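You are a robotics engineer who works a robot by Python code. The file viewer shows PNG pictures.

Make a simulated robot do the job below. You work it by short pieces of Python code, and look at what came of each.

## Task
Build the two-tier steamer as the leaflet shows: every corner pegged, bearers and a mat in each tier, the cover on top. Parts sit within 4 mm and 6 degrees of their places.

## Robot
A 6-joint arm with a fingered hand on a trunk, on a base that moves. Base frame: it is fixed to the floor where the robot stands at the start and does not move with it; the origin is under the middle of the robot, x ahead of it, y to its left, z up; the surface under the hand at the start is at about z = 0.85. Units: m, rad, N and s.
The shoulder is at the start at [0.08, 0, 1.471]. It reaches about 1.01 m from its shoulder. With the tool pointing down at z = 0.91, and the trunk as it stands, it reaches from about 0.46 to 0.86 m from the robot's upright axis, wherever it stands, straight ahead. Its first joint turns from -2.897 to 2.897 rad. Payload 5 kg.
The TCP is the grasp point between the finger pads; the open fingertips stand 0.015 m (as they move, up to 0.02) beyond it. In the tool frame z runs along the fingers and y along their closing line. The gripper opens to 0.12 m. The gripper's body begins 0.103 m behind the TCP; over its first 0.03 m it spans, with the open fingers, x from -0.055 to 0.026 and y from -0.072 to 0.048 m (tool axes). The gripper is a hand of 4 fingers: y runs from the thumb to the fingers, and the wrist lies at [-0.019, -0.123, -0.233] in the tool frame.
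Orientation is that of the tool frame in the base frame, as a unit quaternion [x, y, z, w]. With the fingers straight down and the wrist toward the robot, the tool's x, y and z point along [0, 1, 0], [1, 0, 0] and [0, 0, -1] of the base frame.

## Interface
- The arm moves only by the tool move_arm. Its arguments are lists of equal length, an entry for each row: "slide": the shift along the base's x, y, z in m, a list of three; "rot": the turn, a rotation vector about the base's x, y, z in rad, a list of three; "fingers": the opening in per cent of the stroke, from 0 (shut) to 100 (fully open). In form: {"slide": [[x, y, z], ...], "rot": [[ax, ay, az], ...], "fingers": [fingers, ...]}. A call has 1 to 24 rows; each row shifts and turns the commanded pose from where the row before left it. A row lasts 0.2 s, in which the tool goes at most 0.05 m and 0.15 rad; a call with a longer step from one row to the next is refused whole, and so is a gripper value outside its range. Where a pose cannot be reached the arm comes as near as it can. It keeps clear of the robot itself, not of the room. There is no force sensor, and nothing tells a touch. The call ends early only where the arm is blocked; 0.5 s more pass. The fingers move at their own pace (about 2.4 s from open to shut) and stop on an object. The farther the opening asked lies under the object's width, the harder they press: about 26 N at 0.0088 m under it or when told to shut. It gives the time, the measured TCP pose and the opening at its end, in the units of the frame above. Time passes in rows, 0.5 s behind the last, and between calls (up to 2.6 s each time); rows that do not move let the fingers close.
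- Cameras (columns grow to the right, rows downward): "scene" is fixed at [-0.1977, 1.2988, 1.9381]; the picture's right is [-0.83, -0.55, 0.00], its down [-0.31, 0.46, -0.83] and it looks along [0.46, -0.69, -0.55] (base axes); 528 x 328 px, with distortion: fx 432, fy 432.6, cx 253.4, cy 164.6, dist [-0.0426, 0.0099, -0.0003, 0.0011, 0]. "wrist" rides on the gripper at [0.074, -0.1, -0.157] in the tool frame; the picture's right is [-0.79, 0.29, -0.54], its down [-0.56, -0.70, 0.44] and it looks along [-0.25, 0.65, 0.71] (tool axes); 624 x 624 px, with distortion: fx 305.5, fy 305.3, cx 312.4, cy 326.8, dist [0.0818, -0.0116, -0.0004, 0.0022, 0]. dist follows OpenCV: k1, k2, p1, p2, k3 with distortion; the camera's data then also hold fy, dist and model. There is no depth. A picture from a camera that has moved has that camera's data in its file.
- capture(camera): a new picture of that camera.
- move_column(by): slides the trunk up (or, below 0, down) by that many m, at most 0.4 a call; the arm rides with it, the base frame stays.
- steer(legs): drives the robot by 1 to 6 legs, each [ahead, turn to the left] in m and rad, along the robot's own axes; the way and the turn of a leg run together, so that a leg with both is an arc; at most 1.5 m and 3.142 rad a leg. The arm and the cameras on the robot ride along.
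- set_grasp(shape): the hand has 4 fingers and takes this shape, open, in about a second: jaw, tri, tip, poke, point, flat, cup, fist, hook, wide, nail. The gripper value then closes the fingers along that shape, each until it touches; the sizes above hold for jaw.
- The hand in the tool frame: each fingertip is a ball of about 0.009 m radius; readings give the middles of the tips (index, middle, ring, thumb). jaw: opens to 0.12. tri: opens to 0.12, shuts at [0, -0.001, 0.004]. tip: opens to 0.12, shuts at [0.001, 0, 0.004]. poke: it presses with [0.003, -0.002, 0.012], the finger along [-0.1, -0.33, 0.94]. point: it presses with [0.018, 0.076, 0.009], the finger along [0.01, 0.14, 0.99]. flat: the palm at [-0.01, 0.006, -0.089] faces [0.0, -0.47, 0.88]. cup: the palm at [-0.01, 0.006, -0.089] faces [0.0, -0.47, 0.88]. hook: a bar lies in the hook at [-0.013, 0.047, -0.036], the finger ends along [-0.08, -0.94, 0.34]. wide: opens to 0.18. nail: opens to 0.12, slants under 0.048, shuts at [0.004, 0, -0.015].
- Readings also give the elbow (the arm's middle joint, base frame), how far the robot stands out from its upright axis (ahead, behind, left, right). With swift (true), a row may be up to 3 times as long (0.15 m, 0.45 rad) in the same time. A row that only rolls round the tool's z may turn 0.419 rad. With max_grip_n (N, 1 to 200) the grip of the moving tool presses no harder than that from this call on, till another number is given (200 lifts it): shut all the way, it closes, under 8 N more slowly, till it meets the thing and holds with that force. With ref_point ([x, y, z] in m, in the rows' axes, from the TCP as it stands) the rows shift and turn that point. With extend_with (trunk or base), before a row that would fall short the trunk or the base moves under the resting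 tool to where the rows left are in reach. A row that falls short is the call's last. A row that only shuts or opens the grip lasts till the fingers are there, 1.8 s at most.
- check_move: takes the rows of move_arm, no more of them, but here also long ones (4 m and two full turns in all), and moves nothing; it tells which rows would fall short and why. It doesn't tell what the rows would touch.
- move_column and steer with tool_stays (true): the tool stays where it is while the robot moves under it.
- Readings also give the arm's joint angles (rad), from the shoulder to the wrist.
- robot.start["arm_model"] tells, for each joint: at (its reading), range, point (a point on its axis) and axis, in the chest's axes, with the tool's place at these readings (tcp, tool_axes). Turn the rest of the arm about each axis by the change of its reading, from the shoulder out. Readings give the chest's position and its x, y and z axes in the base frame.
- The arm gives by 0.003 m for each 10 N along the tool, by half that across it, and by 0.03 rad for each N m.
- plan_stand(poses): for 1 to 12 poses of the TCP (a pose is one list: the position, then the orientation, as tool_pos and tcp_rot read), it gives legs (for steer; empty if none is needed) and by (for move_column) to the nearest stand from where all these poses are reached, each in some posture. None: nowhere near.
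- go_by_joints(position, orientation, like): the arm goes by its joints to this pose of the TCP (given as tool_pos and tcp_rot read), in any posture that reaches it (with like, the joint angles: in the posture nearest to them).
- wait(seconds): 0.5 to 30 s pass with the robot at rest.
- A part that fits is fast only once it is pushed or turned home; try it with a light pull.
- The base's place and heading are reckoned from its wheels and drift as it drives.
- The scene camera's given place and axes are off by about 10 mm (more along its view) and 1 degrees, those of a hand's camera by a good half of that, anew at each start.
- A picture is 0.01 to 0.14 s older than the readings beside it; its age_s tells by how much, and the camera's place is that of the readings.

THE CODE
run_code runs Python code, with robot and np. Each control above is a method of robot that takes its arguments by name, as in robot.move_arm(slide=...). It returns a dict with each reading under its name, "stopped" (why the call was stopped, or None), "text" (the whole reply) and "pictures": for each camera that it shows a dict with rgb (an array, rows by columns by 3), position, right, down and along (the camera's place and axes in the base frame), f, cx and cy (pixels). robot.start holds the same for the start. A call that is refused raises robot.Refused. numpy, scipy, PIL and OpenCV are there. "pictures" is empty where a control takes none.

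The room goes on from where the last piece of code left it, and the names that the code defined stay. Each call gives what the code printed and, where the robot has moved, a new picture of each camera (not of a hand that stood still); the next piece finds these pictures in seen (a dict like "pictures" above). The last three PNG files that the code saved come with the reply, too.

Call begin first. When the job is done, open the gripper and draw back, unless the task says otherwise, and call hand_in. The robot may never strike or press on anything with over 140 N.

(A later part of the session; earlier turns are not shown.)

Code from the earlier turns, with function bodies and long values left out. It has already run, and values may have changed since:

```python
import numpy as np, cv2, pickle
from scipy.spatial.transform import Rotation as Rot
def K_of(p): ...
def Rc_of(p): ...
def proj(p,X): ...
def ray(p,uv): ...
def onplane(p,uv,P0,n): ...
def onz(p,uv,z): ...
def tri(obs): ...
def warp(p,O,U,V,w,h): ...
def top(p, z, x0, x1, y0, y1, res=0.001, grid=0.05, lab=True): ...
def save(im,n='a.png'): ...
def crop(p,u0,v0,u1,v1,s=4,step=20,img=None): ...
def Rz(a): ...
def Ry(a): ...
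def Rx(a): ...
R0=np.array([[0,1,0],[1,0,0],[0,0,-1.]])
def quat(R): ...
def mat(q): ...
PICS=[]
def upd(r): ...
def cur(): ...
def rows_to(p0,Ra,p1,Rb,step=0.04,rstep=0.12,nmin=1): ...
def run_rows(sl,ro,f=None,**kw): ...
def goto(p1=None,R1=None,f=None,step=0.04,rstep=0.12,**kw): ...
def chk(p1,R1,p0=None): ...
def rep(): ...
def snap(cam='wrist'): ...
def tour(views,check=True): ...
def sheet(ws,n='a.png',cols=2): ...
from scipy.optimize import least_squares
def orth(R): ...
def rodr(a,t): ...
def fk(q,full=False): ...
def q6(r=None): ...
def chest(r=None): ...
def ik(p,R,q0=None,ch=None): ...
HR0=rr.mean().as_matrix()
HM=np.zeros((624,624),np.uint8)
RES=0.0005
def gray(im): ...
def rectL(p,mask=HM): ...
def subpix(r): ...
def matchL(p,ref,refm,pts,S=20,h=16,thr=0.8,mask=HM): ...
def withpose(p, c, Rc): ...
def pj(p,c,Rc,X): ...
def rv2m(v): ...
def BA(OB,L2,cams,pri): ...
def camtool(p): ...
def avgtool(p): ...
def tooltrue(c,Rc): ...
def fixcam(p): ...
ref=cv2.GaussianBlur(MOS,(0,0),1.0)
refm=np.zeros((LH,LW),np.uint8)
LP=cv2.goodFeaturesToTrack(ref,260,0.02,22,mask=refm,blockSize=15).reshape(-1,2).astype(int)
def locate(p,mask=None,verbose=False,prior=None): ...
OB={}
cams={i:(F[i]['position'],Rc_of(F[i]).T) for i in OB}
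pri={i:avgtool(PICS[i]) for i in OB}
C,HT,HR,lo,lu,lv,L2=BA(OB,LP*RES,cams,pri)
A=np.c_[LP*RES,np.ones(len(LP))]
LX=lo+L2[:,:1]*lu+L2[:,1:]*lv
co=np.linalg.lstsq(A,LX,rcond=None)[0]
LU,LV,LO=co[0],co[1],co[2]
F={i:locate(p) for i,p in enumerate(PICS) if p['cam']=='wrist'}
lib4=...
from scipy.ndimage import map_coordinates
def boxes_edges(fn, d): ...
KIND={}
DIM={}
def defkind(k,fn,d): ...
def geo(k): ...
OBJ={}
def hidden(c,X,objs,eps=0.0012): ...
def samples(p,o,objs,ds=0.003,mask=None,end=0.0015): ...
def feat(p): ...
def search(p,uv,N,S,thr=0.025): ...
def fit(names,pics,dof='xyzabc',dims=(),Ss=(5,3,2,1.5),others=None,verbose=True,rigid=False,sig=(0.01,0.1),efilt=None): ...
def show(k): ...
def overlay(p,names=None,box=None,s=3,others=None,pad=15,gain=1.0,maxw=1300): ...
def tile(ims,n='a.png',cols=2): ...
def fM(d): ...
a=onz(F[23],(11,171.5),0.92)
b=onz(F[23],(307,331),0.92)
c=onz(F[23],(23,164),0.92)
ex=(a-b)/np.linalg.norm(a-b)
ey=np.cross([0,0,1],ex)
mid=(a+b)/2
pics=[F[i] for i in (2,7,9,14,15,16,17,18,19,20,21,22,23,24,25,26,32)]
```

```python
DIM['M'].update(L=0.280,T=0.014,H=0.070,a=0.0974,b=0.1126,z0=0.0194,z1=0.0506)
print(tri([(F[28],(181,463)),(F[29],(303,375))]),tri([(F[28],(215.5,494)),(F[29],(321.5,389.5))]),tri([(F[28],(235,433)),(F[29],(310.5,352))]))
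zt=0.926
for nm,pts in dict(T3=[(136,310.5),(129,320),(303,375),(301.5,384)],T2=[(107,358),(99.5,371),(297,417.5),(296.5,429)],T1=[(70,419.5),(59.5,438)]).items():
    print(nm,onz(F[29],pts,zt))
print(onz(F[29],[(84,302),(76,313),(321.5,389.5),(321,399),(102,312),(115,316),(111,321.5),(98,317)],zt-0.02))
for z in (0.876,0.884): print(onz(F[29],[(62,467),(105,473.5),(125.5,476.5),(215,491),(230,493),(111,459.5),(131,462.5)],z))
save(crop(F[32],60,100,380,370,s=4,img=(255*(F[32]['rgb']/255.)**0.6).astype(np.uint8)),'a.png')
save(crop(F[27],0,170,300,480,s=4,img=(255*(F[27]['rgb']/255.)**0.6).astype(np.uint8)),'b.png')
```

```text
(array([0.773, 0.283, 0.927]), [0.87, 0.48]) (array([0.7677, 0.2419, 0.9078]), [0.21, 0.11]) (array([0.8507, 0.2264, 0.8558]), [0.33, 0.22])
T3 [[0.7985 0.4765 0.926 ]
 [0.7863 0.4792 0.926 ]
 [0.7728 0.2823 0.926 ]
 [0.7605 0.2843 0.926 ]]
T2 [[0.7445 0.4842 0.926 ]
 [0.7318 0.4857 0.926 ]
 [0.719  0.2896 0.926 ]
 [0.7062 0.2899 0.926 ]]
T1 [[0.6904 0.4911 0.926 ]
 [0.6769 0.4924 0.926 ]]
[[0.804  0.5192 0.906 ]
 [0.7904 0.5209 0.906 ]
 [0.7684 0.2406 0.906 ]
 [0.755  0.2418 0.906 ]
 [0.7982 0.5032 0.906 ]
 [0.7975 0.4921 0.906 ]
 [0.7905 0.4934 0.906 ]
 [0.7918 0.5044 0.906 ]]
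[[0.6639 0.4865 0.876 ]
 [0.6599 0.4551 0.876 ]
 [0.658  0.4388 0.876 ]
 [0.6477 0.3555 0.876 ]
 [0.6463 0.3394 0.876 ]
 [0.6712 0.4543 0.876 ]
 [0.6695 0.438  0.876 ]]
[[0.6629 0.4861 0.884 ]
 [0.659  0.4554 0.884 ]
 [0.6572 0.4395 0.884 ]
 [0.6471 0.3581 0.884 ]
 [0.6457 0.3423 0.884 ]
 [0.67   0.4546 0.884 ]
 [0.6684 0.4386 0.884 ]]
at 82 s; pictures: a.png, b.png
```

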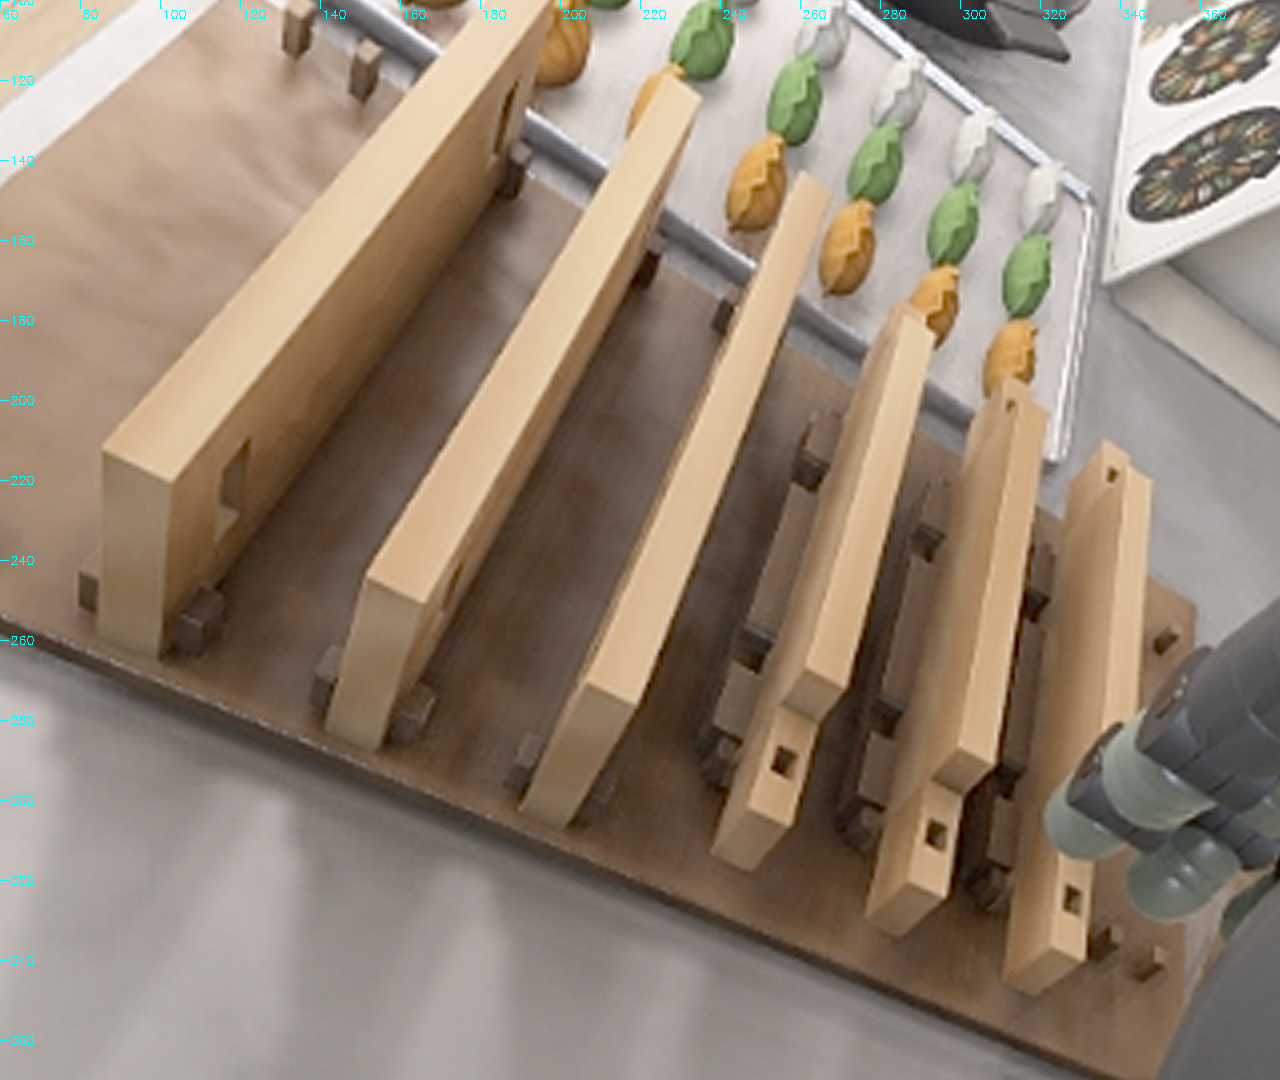

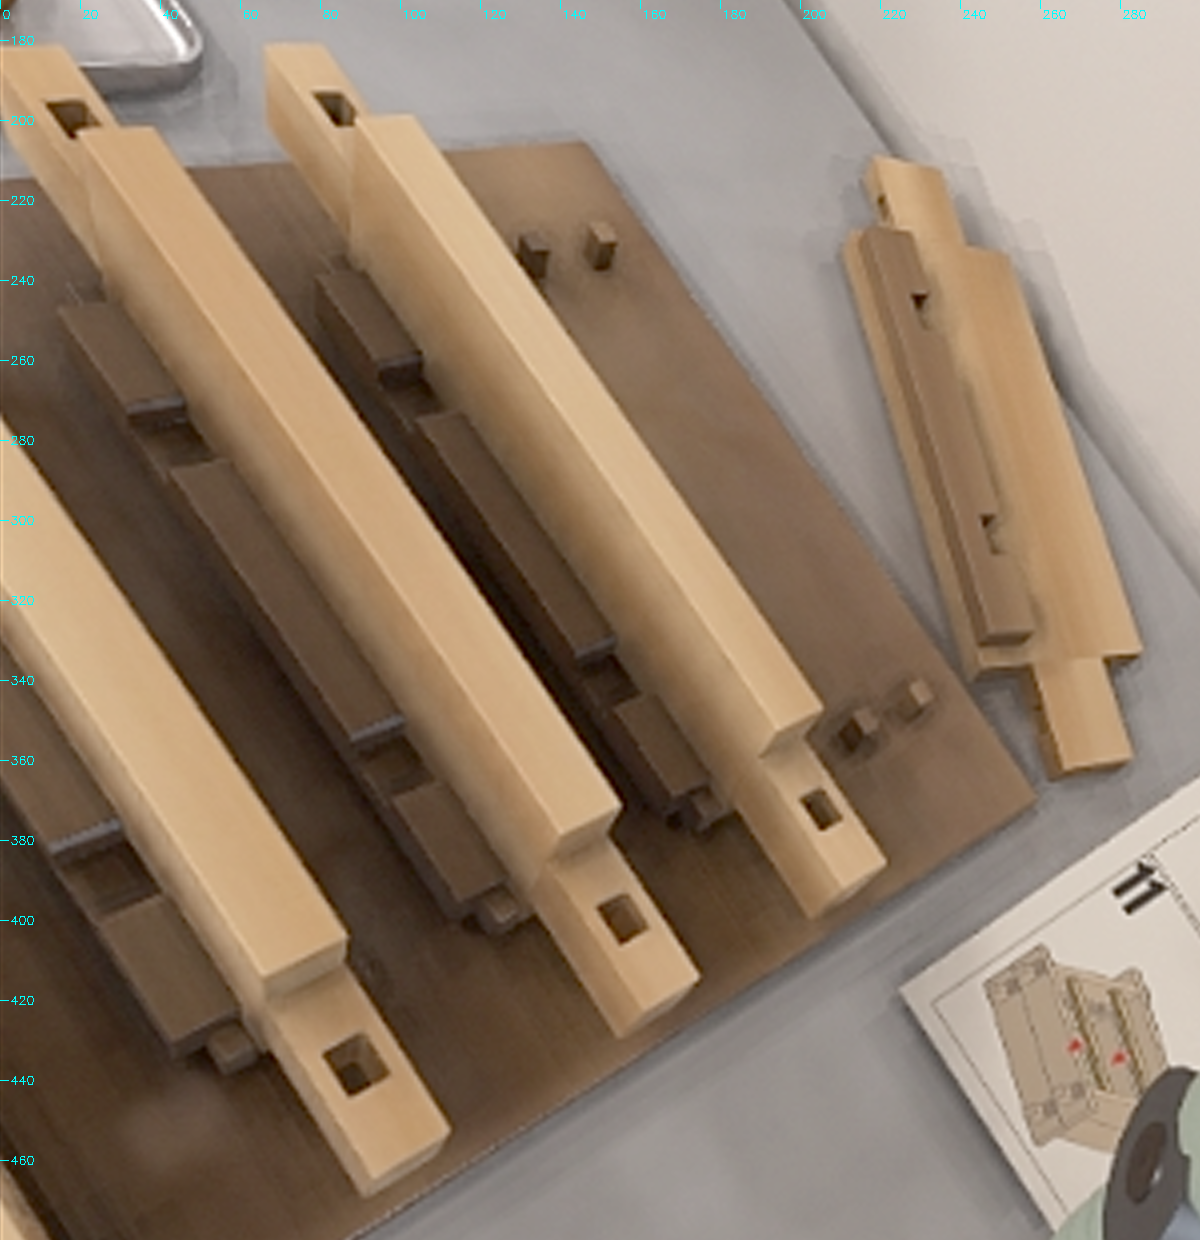

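```python
def fT(d):
    g=lambda s:[d[k] for k in s.split()]
    Lb,Lt,T,H,z0,z1,h0,h1,hw,ll,lw,l0,l1,n0,n1,nz=g('Lb Lt T H z0 z1 h0 h1 hw ll lw l0 l1 n0 n1 nz')
    return [[-Lb/2,Lb/2,-T/2,T/2,0,H],[-Lt/2,Lt/2,-T/2,T/2,z0,z1],[-ll/2,ll/2,T/2,T/2+lw,l0,l1]],[[h0,h1,-hw/2,hw/2,z0,z1],[-h1,-h0,-hw/2,hw/2,z0,z1],[n0,n1,T/2,T/2+lw,nz,l1],[-n1,-n0,T/2,T/2+lw,nz,l1]]
defkind('T',fT,dict(Lb=0.196,Lt=0.280,T=0.014,H=0.07,z0=0.02,z1=0.05,h0=0.112,h1=0.123,hw=0.0072,ll=0.18,lw=0.012,l0=0.006,l1=0.026,n0=0.042,n1=0.058,nz=0.018))
Rr=Rz(82.6);ex,ey=Rr[:,0],Rr[:,1]
OBJ['T3']=dict(k='T',p=np.array([0.7795,0.3806,0.856]),R=Rr.copy())
OBJ['T2']=dict(k='T',p=np.array([0.7254,0.3874,0.856]),R=Rr.copy())
OBJ['T1']=dict(k='T',p=np.array([0.6711,0.3945,0.856]),R=Rr.copy())
print(onz(F[32],[(86,212),(102,221)],0.926),onz(F[32],[(151.5,243),(166,250.5)],0.926),onz(F[32],[(205.5,270),(218,276.5)],0.926))
for k,pts in dict(M2=[(86,212),(102,221)],M3=[(151.5,243),(166,250.5)],M4=[(205.5,270),(218,276.5)]).items():
    e=onz(F[32],pts,0.926).mean(0);OBJ[k]=dict(k='M',p=np.r_[(e+ex*0.14)[:2],0.856],R=Rr.copy())
LP_=[F[i] for i in (3,4,5,6,25,26,27,28,29,30,31,32)]
fit(['M2','M3','M4'],LP_,dof='xyzc',Ss=(4,3,2,1.5))
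fit(['T1','T2','T3'],LP_,dof='xyzc',Ss=(4,3,2))
fit(['T1','T2','T3'],LP_,dims=[('T',k) for k in DIM['T']],Ss=(3,2,1.5,1.5))
save(overlay(F[27],['T1','T2','T3'],s=4,gain=1.6),'a.png');save(overlay(F[32],['T1','T2','T3','M2','M3','M4'],s=4,gain=1.6),'b.png')
```

```text
[[0.4858 0.281  0.926 ]
 [0.4984 0.278  0.926 ]] [[0.5393 0.2747 0.926 ]
 [0.5528 0.2723 0.926 ]] [[0.5925 0.2665 0.926 ]
 [0.6062 0.2641 0.926 ]]
fit n 3613 med 0.248 inl 0.75 sd [0.06 0.09 0.2  0.03]
  M2 [510.7 415.7 859.6] zyx [82.58  0.    0.  ]
  M3 [564.4 408.7 859.2] zyx [82.59  0.    0.  ]
  M4 [618.1 401.9 858.7] zyx [82.56  0.    0.  ]
fit n 10587 med 0.335 inl 0.63 sd [0.05 0.07 0.11 0.02]
  T1 [671.4 394.8 859.2] zyx [82.65  0.    0.  ]
  T2 [725.1 388.  859. ] zyx [82.65  0.    0.  ]
  T3 [778.8 381.1 858.8] zyx [82.62  0.    0.  ]
fit n 10751 med 0.149 inl 0.84 sd [0.07 0.07 0.88 0.05 0.08 0.02]
  T1 [671.8 394.8 860.2] zyx [82.62 -0.05 -0.23]
  T2 [725.5 387.9 860.2] zyx [82.62 -0.05 -0.35]
  T3 [779.  381.  860.2] zyx [82.62 -0.06 -0.28]
{'T.Lb': np.float64(195.32), 'T.Lt': np.float64(279.42), 'T.T': np.float64(13.99), 'T.H': np.float64(68.79), 'T.z0': np.float64(19.56), 'T.z1': np.float64(48.93), 'T.h0': np.float64(112.28), 'T.h1': np.float64(123.37), 'T.hw': np.float64(7.21), 'T.ll': np.float64(179.73), 'T.lw': np.float64(12.35), 'T.l0': np.float64(1.73), 'T.l1': np.float64(18.49), 'T.n0': np.float64(39.71), 'T.n1': np.float64(59.01), 'T.nz': np.float64(8.86)}
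at 82 s; pictures: a.png, b.png
```

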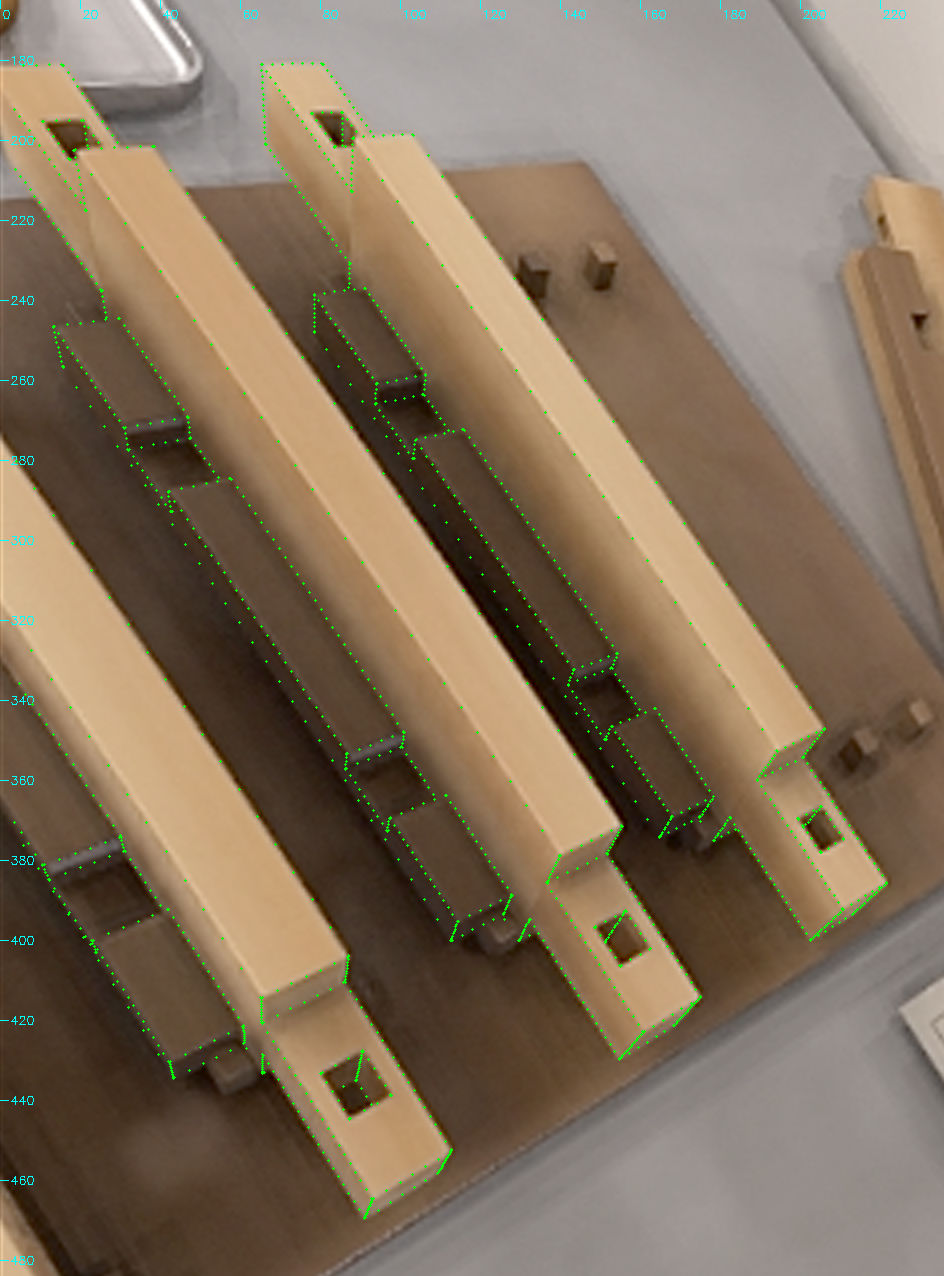

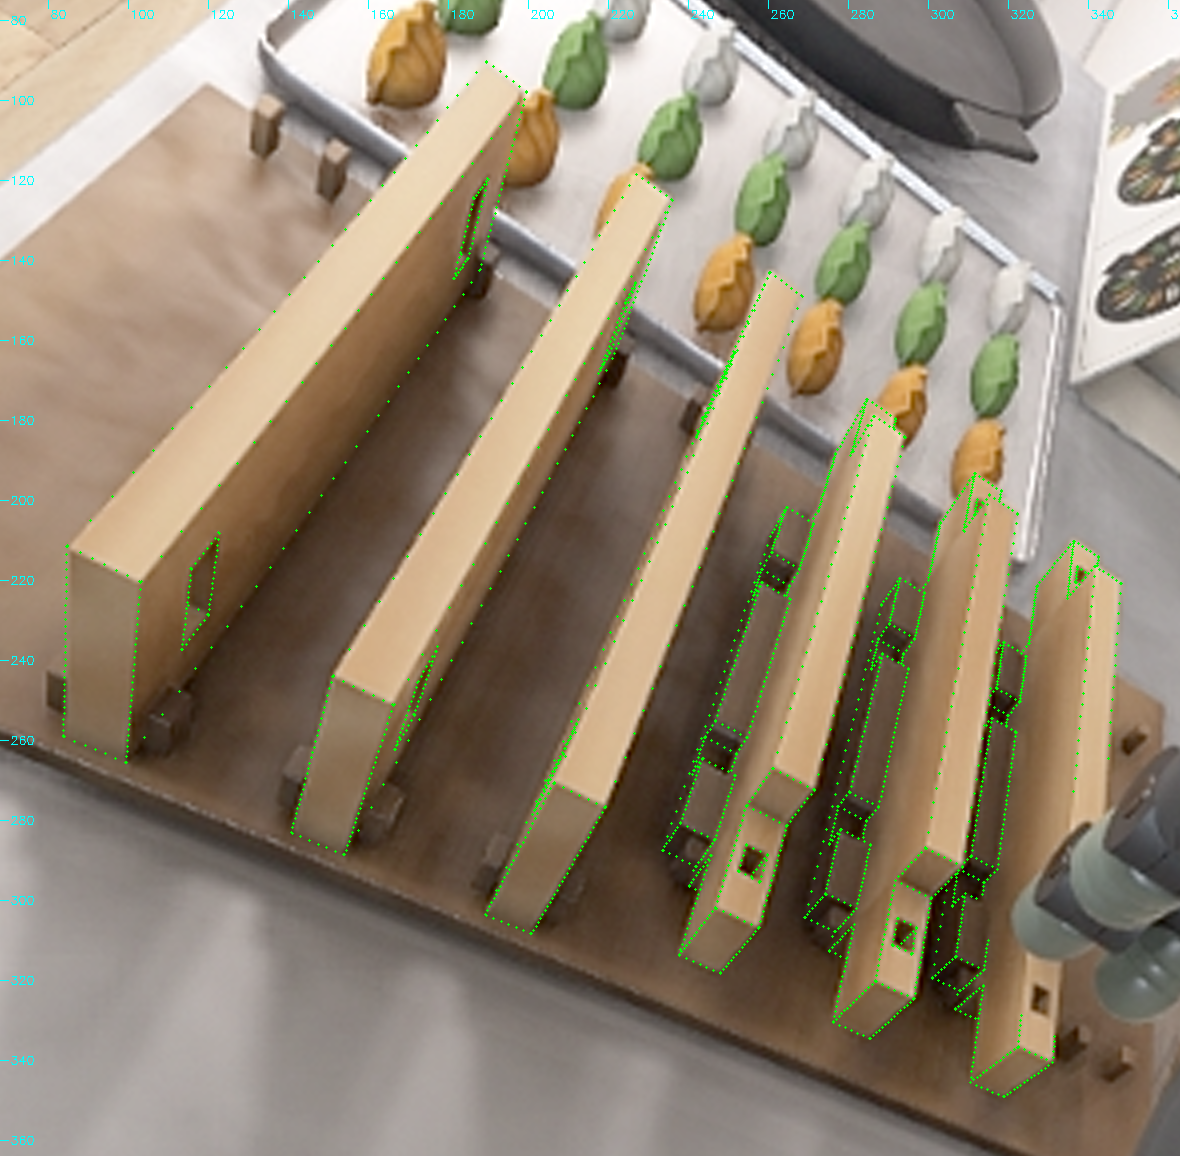

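```python
DIM['T'].update(Lb=0.196,Lt=0.280,T=0.014,H=0.07,z0=0.02,z1=0.05,h0=0.1122,h1=0.1234,hw=0.0072,ll=0.18,lw=0.012,l0=0.003,l1=0.021,n0=0.0415,n1=0.0585,nz=0.013)
c=onz(F[28],[(150,265.5),(243.5,374.5),(202.5,403.5),(92.5,276.5)],0.864);print(c)
ezz=(c[0]+c[1]-c[2]-c[3]);exx=c[0]-c[1];exx/=np.linalg.norm(exx);eyy=np.array([0,0,1.]);ezz2=np.cross(exx,eyy);print(exx,ezz,ezz2)
OBJ['T4']=dict(k='T',p=np.r_[((c[0]+c[1])/2-ezz2*0.07)[:2],0.857],R=np.c_[exx,eyy,ezz2])
pp=[F[i] for i in (2,3,4,5,6,25,26,27,28,29,30)]
fit('T4',pp,dof='xyzc',Ss=(3,2,1.5))
fit(['T4','T1','T2','T3'],pp+[F[32]],dof='xyzc',dims=[('T',k) for k in 'lw l0 l1 n0 n1 nz ll'.split()],Ss=(2,1.5,1.2,1.2))
tile([overlay(F[28],'T4',s=4,gain=1.3),overlay(F[2],'T4',s=4,gain=1.3),overlay(F[27],'T2',s=3,gain=1.6),overlay(F[29],'T1',s=2.5,gain=1.6)])
save(top(F[28],0.85,0.7,1.05,0.1,0.55,res=0.0004,grid=0.05),'b.png')
```

```text
[[1.0142 0.4154 0.864 ]
 [0.9237 0.2435 0.864 ]
 [0.8624 0.2766 0.864 ]
 [0.9514 0.4485 0.864 ]]
[0.466  0.8848 0.    ] [ 0.1242 -0.0662  0.    ] [ 0.8848 -0.466   0.    ]
fit n 3702 med 0.298 inl 0.68 sd [0.14 0.07 0.16 0.04]
  T4 [908.7 362.1 855.5] zyx [62.67  0.   90.  ]
fit n 13567 med 0.17 inl 0.87 sd [0.12 0.07 0.13 0.03]
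  T4 [908.4 362.  855.8] zyx [62.65  0.   90.  ]
  T1 [671.9 394.9 859. ] zyx [82.6  -0.05 -0.23]
  T2 [725.6 388.  858.9] zyx [82.61 -0.05 -0.35]
  T3 [779.3 381.1 858.7] zyx [82.61 -0.06 -0.28]
{'T.lw': np.float64(12.14), 'T.l0': np.float64(0.11), 'T.l1': np.float64(18.76), 'T.n0': np.float64(41.01), 'T.n1': np.float64(58.8), 'T.nz': np.float64(15.7), 'T.ll': np.float64(179.83)}
at 82 s; pictures: a.png, b.png
```

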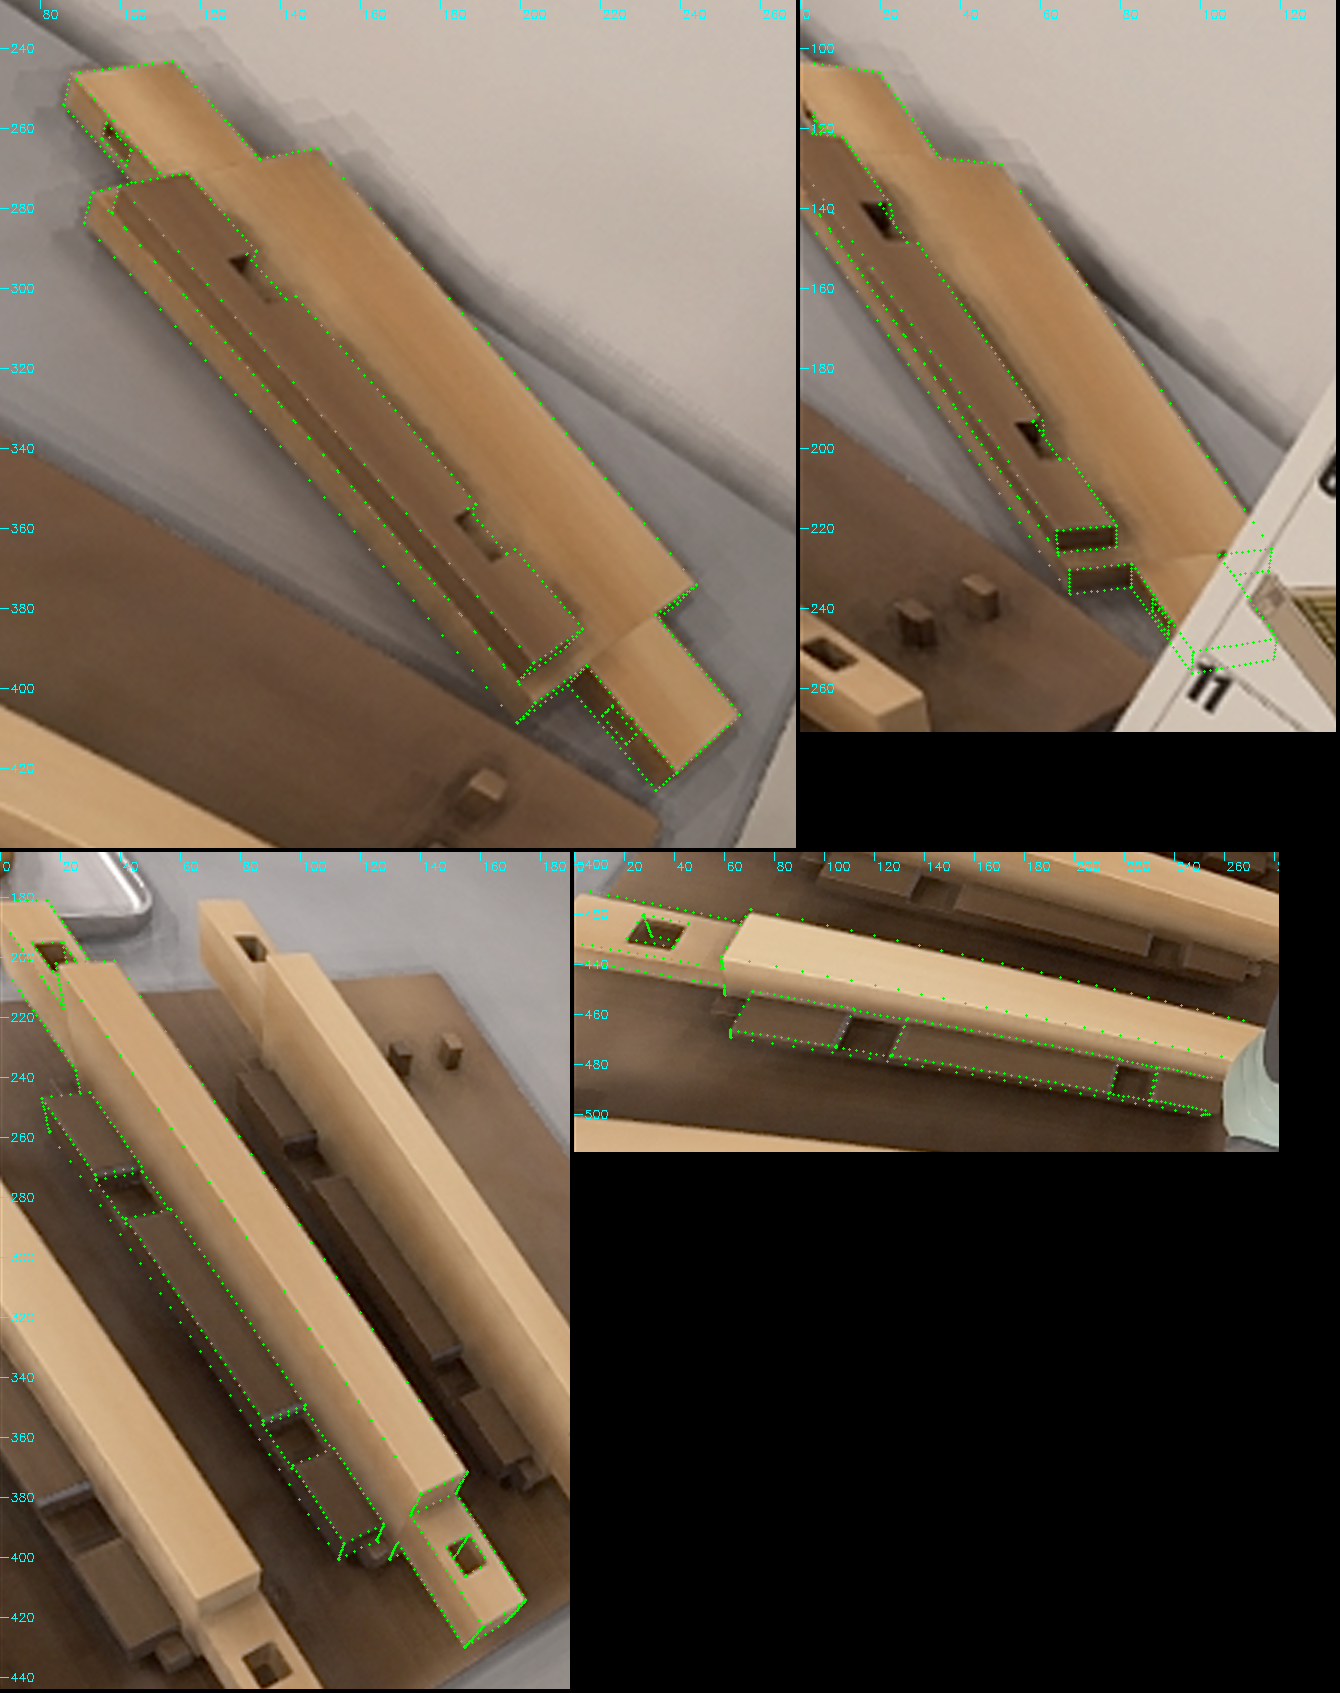

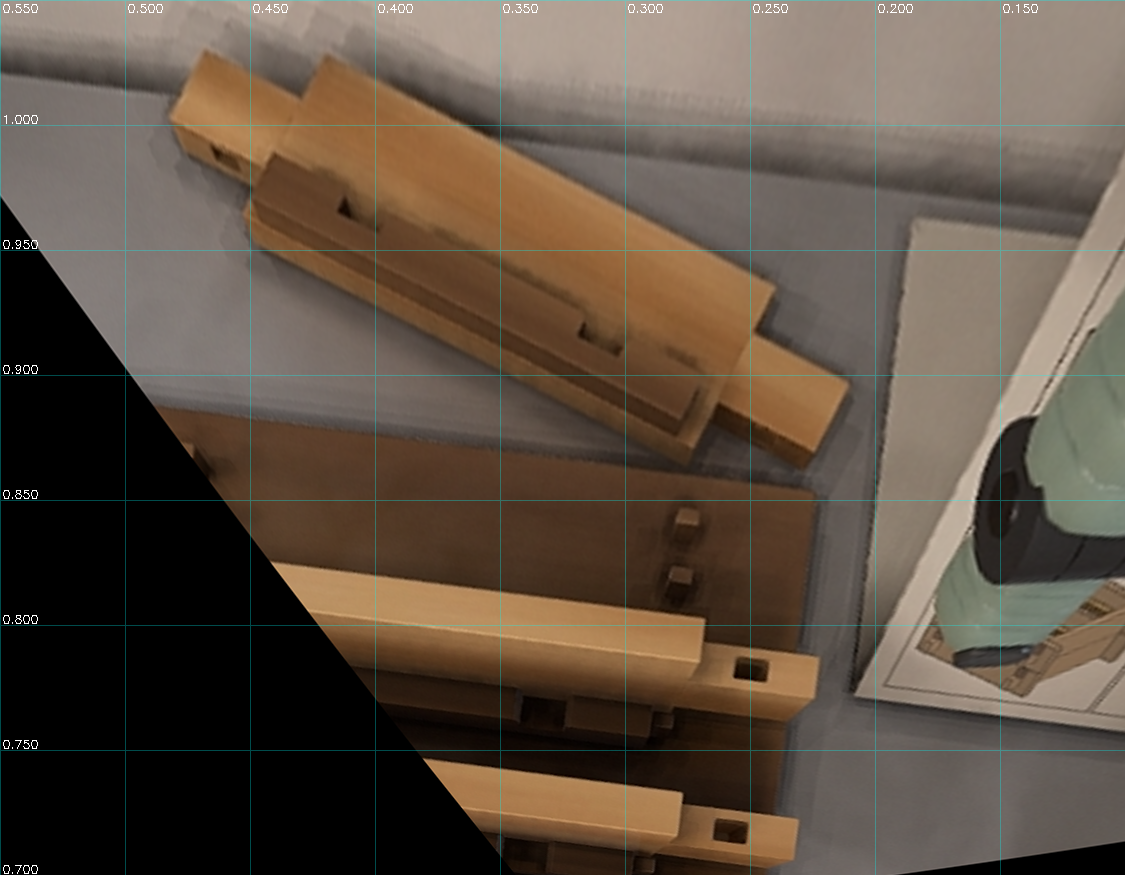

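```python
DIM['T'].update(lw=0.012,l0=0.0001,l1=0.019,n0=0.0412,n1=0.0588,nz=0.013,ll=0.18)
YAW=-7.4;RS=Rz(YAW)
def S_(p): return np.asarray(p)@RS
def W_(s): return np.asarray(s,float)@RS.T
def topS(p,z,a0,a1,b0,b1,res=0.001,grid=0.05,gain=1):
    q=withpose(p,S_(p['position']),RS.T@Rc_of(p).T)
    if gain!=1:q['rgb']=(255*(p['rgb']/255.)**(1/gain)).astype(np.uint8)
    return top(q,z,a0,a1,b0,b1,res,grid)
for k in OBJ: print(k,S_(OBJ[k]['p']))
x=tri([(F[13],(352,254)),(F[12],(287,159)),(F[24],(488,449))]);print('sill',S_(x[0]),x[1])
x=tri([(F[13],(171,45)),(F[10],(222,190))]);print('cover TL',S_(x[0]),x[1])
x=tri([(F[13],(353,186)),(F[10],(365,203)),(F[11],(240,97)),(F[12],(229,50))]);print('cover TR',S_(x[0]),x[1])
x=tri([(F[13],(308,267)),(F[11],(293,241)),(F[12],(252,202))]);print('mat TR',S_(x[0]),x[1])
x=tri([(F[13],(133,168)),(F[11],(130,322))]);print('mat TL',S_(x[0]),x[1])
print('table corner',S_(onz(F[13],(238,588),0.85)))
save(topS(F[13],0.86,0.25,0.85,-0.5,0.0,res=0.0005,gain=1.5),'a.png')
save(crop(F[13],0,400,280,624,s=5,img=(255*(F[13]['rgb']/255.)**0.6).astype(np.uint8)),'b.png')
```

```text
M1 [0.6434 0.0981 0.85  ]
T3 [0.7237 0.4783 0.8587]
T2 [0.6696 0.4782 0.8589]
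T1 [0.6154 0.4781 0.859 ]
M2 [0.4529 0.478  0.8596]
M3 [0.5071 0.478  0.8592]
M4 [0.5612 0.4782 0.8587]
T4 [0.8542 0.476  0.8558]
sill [ 0.6694 -0.4179  1.0779] [1.69, 1.86, 2.46]
cover TL [ 0.776  -0.1666  1.0912] [0.67, 0.69]
cover TR [ 0.7735 -0.3993  1.0934] [0.31, 1.21, 2.48, 0.96]
mat TR [ 0.6396 -0.3745  1.0495] [0.62, 0.71, 0.09]
mat TL [ 0.6436 -0.1897  1.0452] [1.47, 1.91]
table corner [ 0.3444 -0.4531  0.85  ]
at 82 s; pictures: a.png, b.png
```

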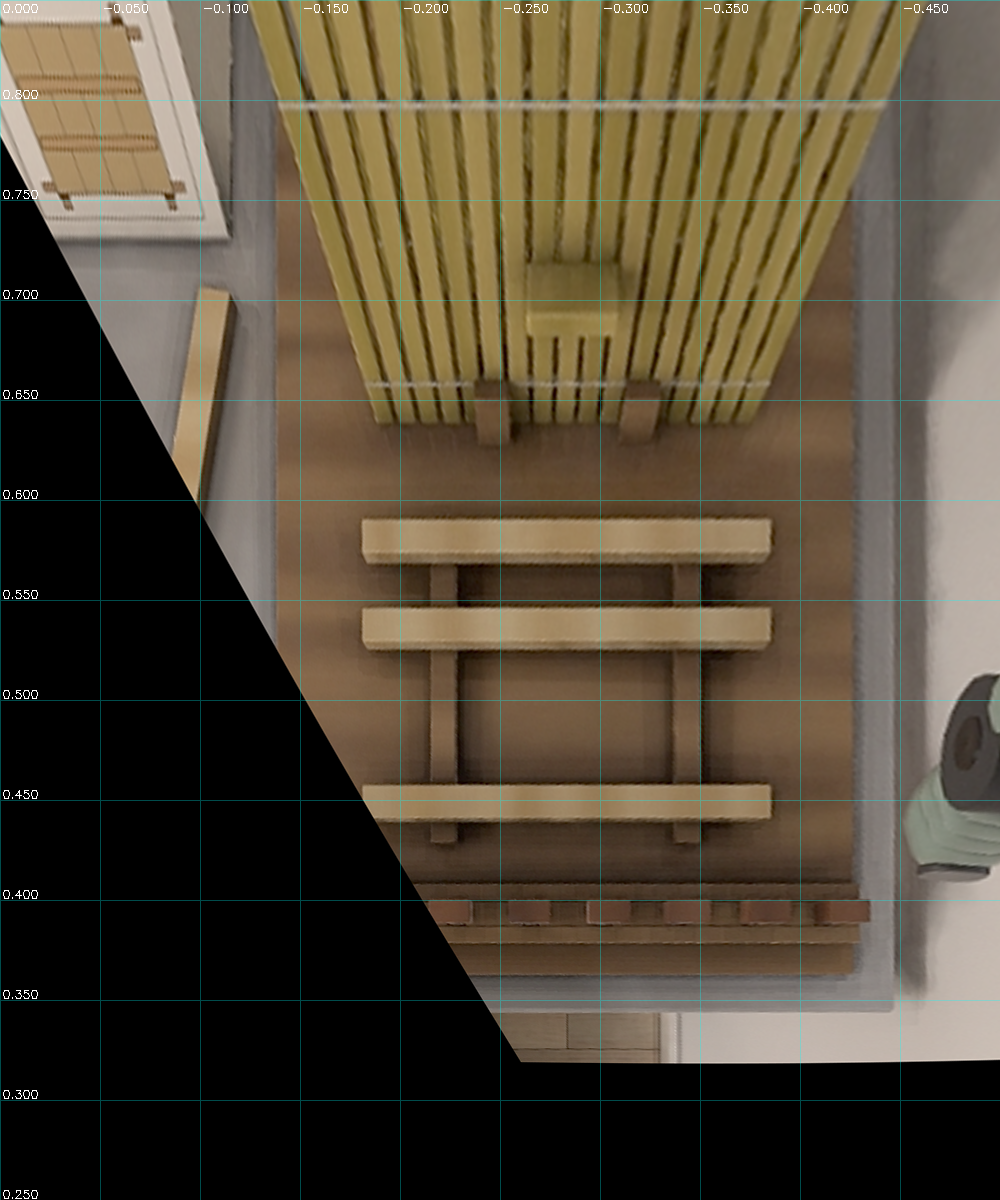

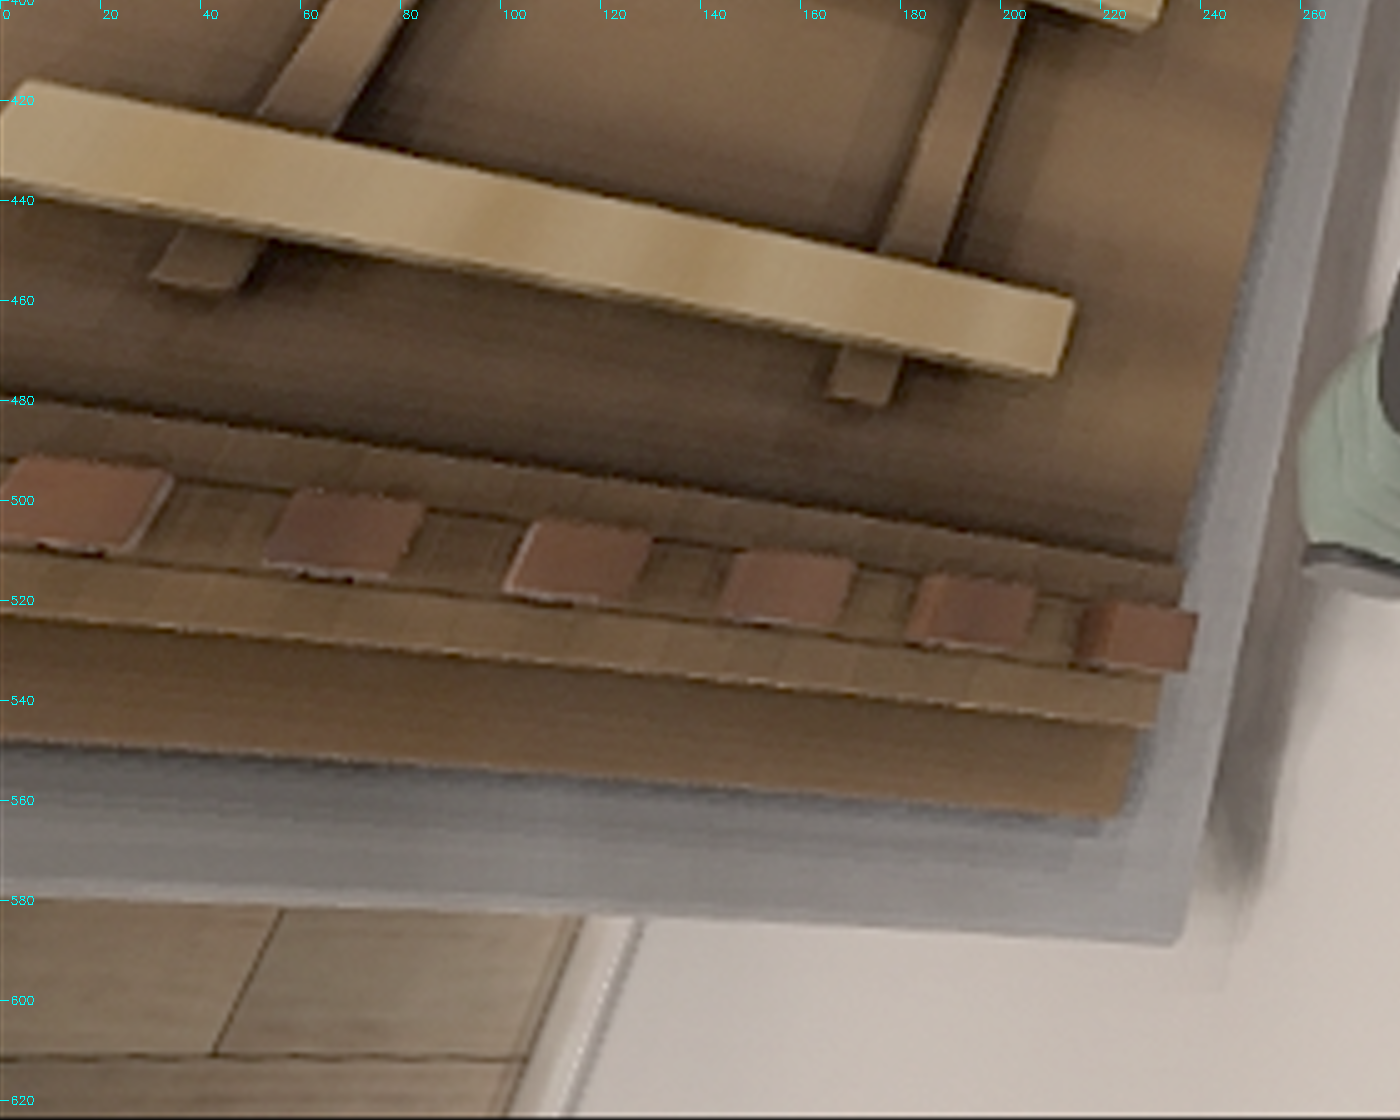

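```python
def TS(yaw=0,pitch=0,roll=0): return RS@Rx(roll)@Ry(pitch)@Rz(yaw)@R0
tests={'L1':([0.49,0.203,0.905],90),'L1up':([0.49,0.203,1.0],90),'L2up':([0.49,0.203,1.05],90),'R1':([0.49,-0.007,0.905],-90),'R1up':([0.49,-0.007,1.0],-90),'R2up':([0.49,-0.007,1.05],-90),
'T1':([0.615,0.478,0.915],0),'T3':([0.724,0.478,0.915],0),'T3up':([0.724,0.478,1.03],0),'M2':([0.453,0.478,0.915],0),'Mf':([0.385,0.098,0.905],0),'Mf2':([0.385,0.098,1.03],0),'peg':([0.39,-0.16,0.91],0),'pegup':([0.39,0.0,1.05],0)}
for back in (0,0.06,0.12):
  for cz in (1.555,1.47):
    s=''
    for k,(p,y) in tests.items():
        q,m=ik(W_(p),TS(y),q0=[-np.arctan2(W_(p)[1],W_(p)[0]),0.4,1.5,np.radians(y)*0.4,-1.5,-np.radians(y)*0.8],ch=(np.array([-back,0,cz]),np.eye(3)));s+=' %s %.2f'%(k,m)
    print(back,cz,s)
```

```text
0 1.555  L1 0.49 L1up 0.27 L2up 0.15 R1 0.22 R1up 0.00 R2up -0.11 T1 0.62 T3 -9.00 T3up 0.37 M2 0.73 Mf 0.53 Mf2 0.17 peg 0.63 pegup 0.12
0 1.47  L1 0.29 L1up 0.08 L2up -0.03 R1 0.02 R1up -0.18 R2up -0.28 T1 0.79 T3 -9.00 T3up 0.77 M2 0.52 Mf 0.28 Mf2 -0.03 peg 0.40 pegup -0.08
0.06 1.555  L1 0.53 L1up 0.31 L2up 0.20 R1 0.26 R1up 0.05 R2up -0.06 T1 -9.00 T3 -9.00 T3up -9.00 M2 0.83 Mf 0.62 Mf2 0.29 peg 0.71 pegup 0.23
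0.06 1.47  L1 0.33 L1up 0.13 L2up 0.03 R1 0.07 R1up -0.13 R2up -0.22 T1 0.64 T3 -9.00 T3up -9.00 M2 0.61 Mf 0.38 Mf2 0.10 peg 0.49 pegup 0.05
0.12 1.555  L1 0.61 L1up 0.38 L2up 0.27 R1 0.33 R1up 0.11 R2up 0.00 T1 -9.00 T3 -9.00 T3up -9.00 M2 0.76 Mf 0.74 Mf2 0.42 peg 0.82 pegup 0.36
0.12 1.47  L1 0.40 L1up 0.20 L2up 0.10 R1 0.13 R1up -0.07 R2up -0.16 T1 -9.00 T3 -9.00 T3up -9.00 M2 0.72 Mf 0.51 Mf2 0.25 peg 0.60 pegup 0.20
at 82 s; pictures: none, as the robot has not moved
```

```python
goto([0.55,0.25,1.12],Rz(60)@R0)
ws=tour([([0.42,0.42,1.12],Rz(110)@R0),([0.15,0.6,1.15],Rz(140)@Ry(-20)@R0)])
sc=snap('scene')
tile([w['rgb'] for w in ws]+[crop(sc,300,230,528,328,s=2.7,img=(255*(sc['rgb']/255.)**0.5).astype(np.uint8))])
```

```text
t 87.5 pos [0.4187 0.419  1.1219] rv [  0.    -0.38 109.81] w 0.1197 q [-0.661, 0.415, 0.0, 1.747, 0.641, -1.862, -0.974] stop None
 id 33 elbow [0.2347, 0.1226, 1.1974]
t 90.8 pos [0.1486 0.6002 1.1479] rv [ 24.28  -8.66 138.2 ] w 0.1197 q [-1.131, 0.473, 0.0, 1.557, 0.948, -1.623, -1.049] stop None
 id 34 elbow [0.1739, 0.2002, 1.2101]
at 91 s; pictures: scene, wrist, a.png
```

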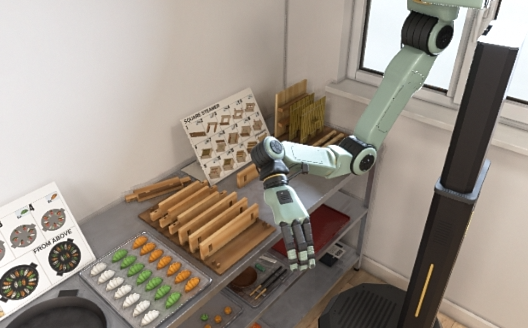

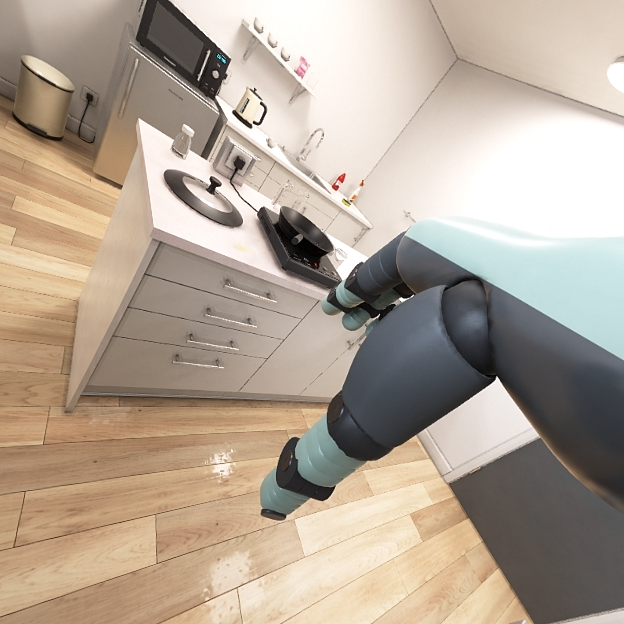

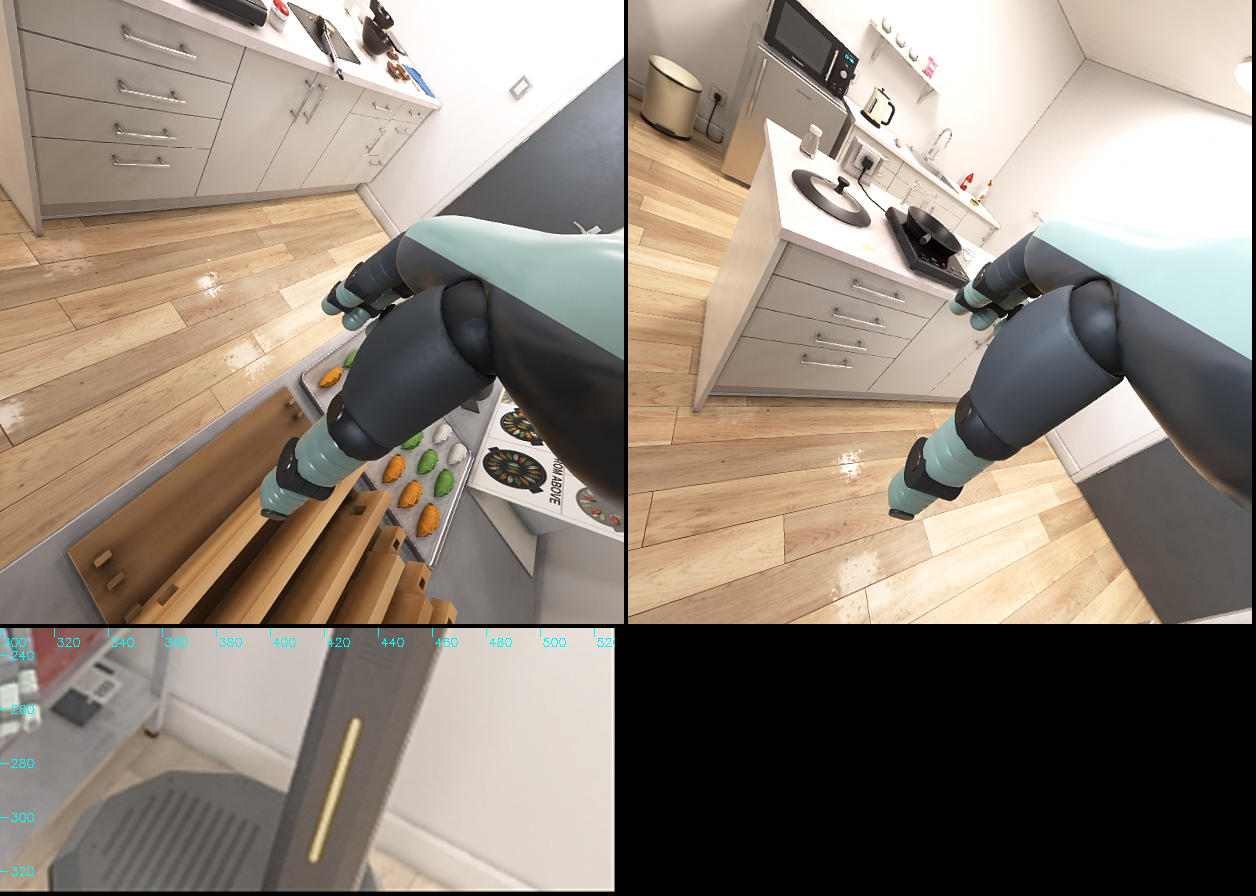

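```python
for i in (33,34): F[i]=fixcam(PICS[i])
print('island',S_(onz(F[34],[(68,412),(325,400)],0)),'bin',S_(onz(F[34],[(60,140)],0)))
print('base',S_(onz(sc,[(318,318),(340,294),(362,283),(388,283)],0.3)))
# back wall: corner line of the room & skirting
x=tri([(F[13],(345,210)),(F[13],(500,20))])
def lineplane(p,u1,u2): n=np.cross(*ray(p,[u1,u2]));return n/np.linalg.norm(n),p['position']
Ls=[lineplane(F[13],(345,205),(505,15)),lineplane(F[9],(360,217),(555,5)),lineplane(F[10],(295,188),(408,5)),lineplane(F[8],(375,248),(618,8))]
A_=np.array([n[:2] for n,c in Ls]);b_=np.array([n@c-n[2]*1.1 for n,c in Ls]);print([n[2].round(3) for n,c in Ls]);xy=np.linalg.lstsq(A_,b_,rcond=None)[0];print('corner',S_(np.r_[xy,0]),A_@xy-b_)
def chS(a,b,z,h=0): return W_([a,b,z]),RS@Rz(h)
def ikS(p,R,ch):
    best=None;pl=ch[1].T@(W_(p)-ch[0]);Rl=ch[1].T@R;yaw=np.arctan2(Rl[1,1],Rl[0,1])
    for q0 in ([-np.arctan2(pl[1],pl[0]),0.4,1.5,yaw*0.4,-1.5,-yaw*0.8],[-np.arctan2(pl[1],pl[0]),0.9,0.8,yaw*0.6,-1.0,-yaw*0.8]):
        q,m=ik(W_(p),R,q0=q0,ch=ch)
        if best is None or m>best[1]:best=(q,m)
    return best
for b in (0.3,0.38,0.45):
    for cz in (1.2,1.3,1.35,1.4):
        print(b,cz,*[(lambda r:(r[0].round(2),round(r[1],2)))(ikS([0.875,0.43,z],TS(-20),chS(0,b,cz))) for z in (0.86,1.0)])
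```

```text
island [[-0.6054  0.6814  0.    ]
 [-0.6972  2.0986  0.    ]] bin [[-2.8118  0.4954  0.    ]]
base [[ 0.2269  0.143   0.3   ]
 [ 0.2241 -0.0385  0.3   ]
 [ 0.1784 -0.1668  0.3   ]
 [ 0.0816 -0.2498  0.3   ]]
[np.float64(-0.002), np.float64(-0.0), np.float64(0.008), np.float64(0.039)]
corner [ 0.9596 -0.4725  0.    ] [-0.0006  0.0011  0.0012 -0.0019]
0.3 1.2 (array([-0.22,  0.98,  0.96, -0.34, -1.39,  0.54]), np.float64(0.62)) (array([-0.22,  1.16,  1.02, -0.33, -1.61,  0.46]), np.float64(0.4))
0.3 1.3 (array([-0.22,  0.92,  0.78, -0.36, -1.17,  0.62]), np.float64(0.75)) (array([-0.22,  1.02,  1.  , -0.33, -1.46,  0.51]), np.float64(0.55))
0.3 1.35 (array([-0.22,  0.94,  0.6 , -0.39, -1.01,  0.69]), np.float64(0.57)) (array([-0.22,  0.97,  0.95, -0.34, -1.37,  0.55]), np.float64(0.64))
0.3 1.4 (array([-0.22,  0.94,  0.47, -0.42, -0.89,  0.74]), -9) (array([-0.22,  0.94,  0.87, -0.35, -1.26,  0.59]), np.float64(0.74))
0.38 1.2 (array([-0.11,  0.94,  1.05, -0.27, -1.4 ,  0.42]), np.float64(0.6)) (array([-0.11,  1.12,  1.1 , -0.27, -1.63,  0.36]), np.float64(0.38))
0.38 1.3 (array([-0.11,  0.87,  0.89, -0.29, -1.18,  0.49]), np.float64(0.83)) (array([-0.11,  0.98,  1.09, -0.27, -1.48,  0.4 ]), np.float64(0.53))
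0.38 1.35 (array([-0.11,  0.87,  0.75, -0.31, -1.04,  0.54]), np.float64(0.71)) (array([-0.11,  0.93,  1.04, -0.27, -1.38,  0.43]), np.float64(0.62))
0.38 1.4 (array([-0.11,  0.92,  0.49, -0.36, -0.85,  0.62]), np.float64(0.46)) (array([-0.11,  0.89,  0.97, -0.28, -1.28,  0.46]), np.float64(0.73))
0.45 1.2 (array([-0.01,  0.92,  1.08, -0.21, -1.39,  0.33]), np.float64(0.61)) (array([-0.01,  1.11,  1.13, -0.21, -1.62,  0.28]), np.float64(0.39))
0.45 1.3 (array([-0.01,  0.85,  0.92, -0.23, -1.17,  0.38]), np.float64(0.84)) (array([-0.01,  0.97,  1.11, -0.21, -1.47,  0.31]), np.float64(0.54))
0.45 1.35 (array([-0.01,  0.85,  0.78, -0.25, -1.03,  0.42]), np.float64(0.75)) (array([-0.01,  0.91,  1.07, -0.21, -1.37,  0.33]), np.float64(0.63))
0.45 1.4 (array([-0.01,  0.89,  0.56, -0.28, -0.85,  0.48]), np.float64(0.52)) (array([-0.01,  0.87,  1.  , -0.22, -1.27,  0.35]), np.float64(0.74))
at 91 s; pictures: none, as the robot has not moved
```

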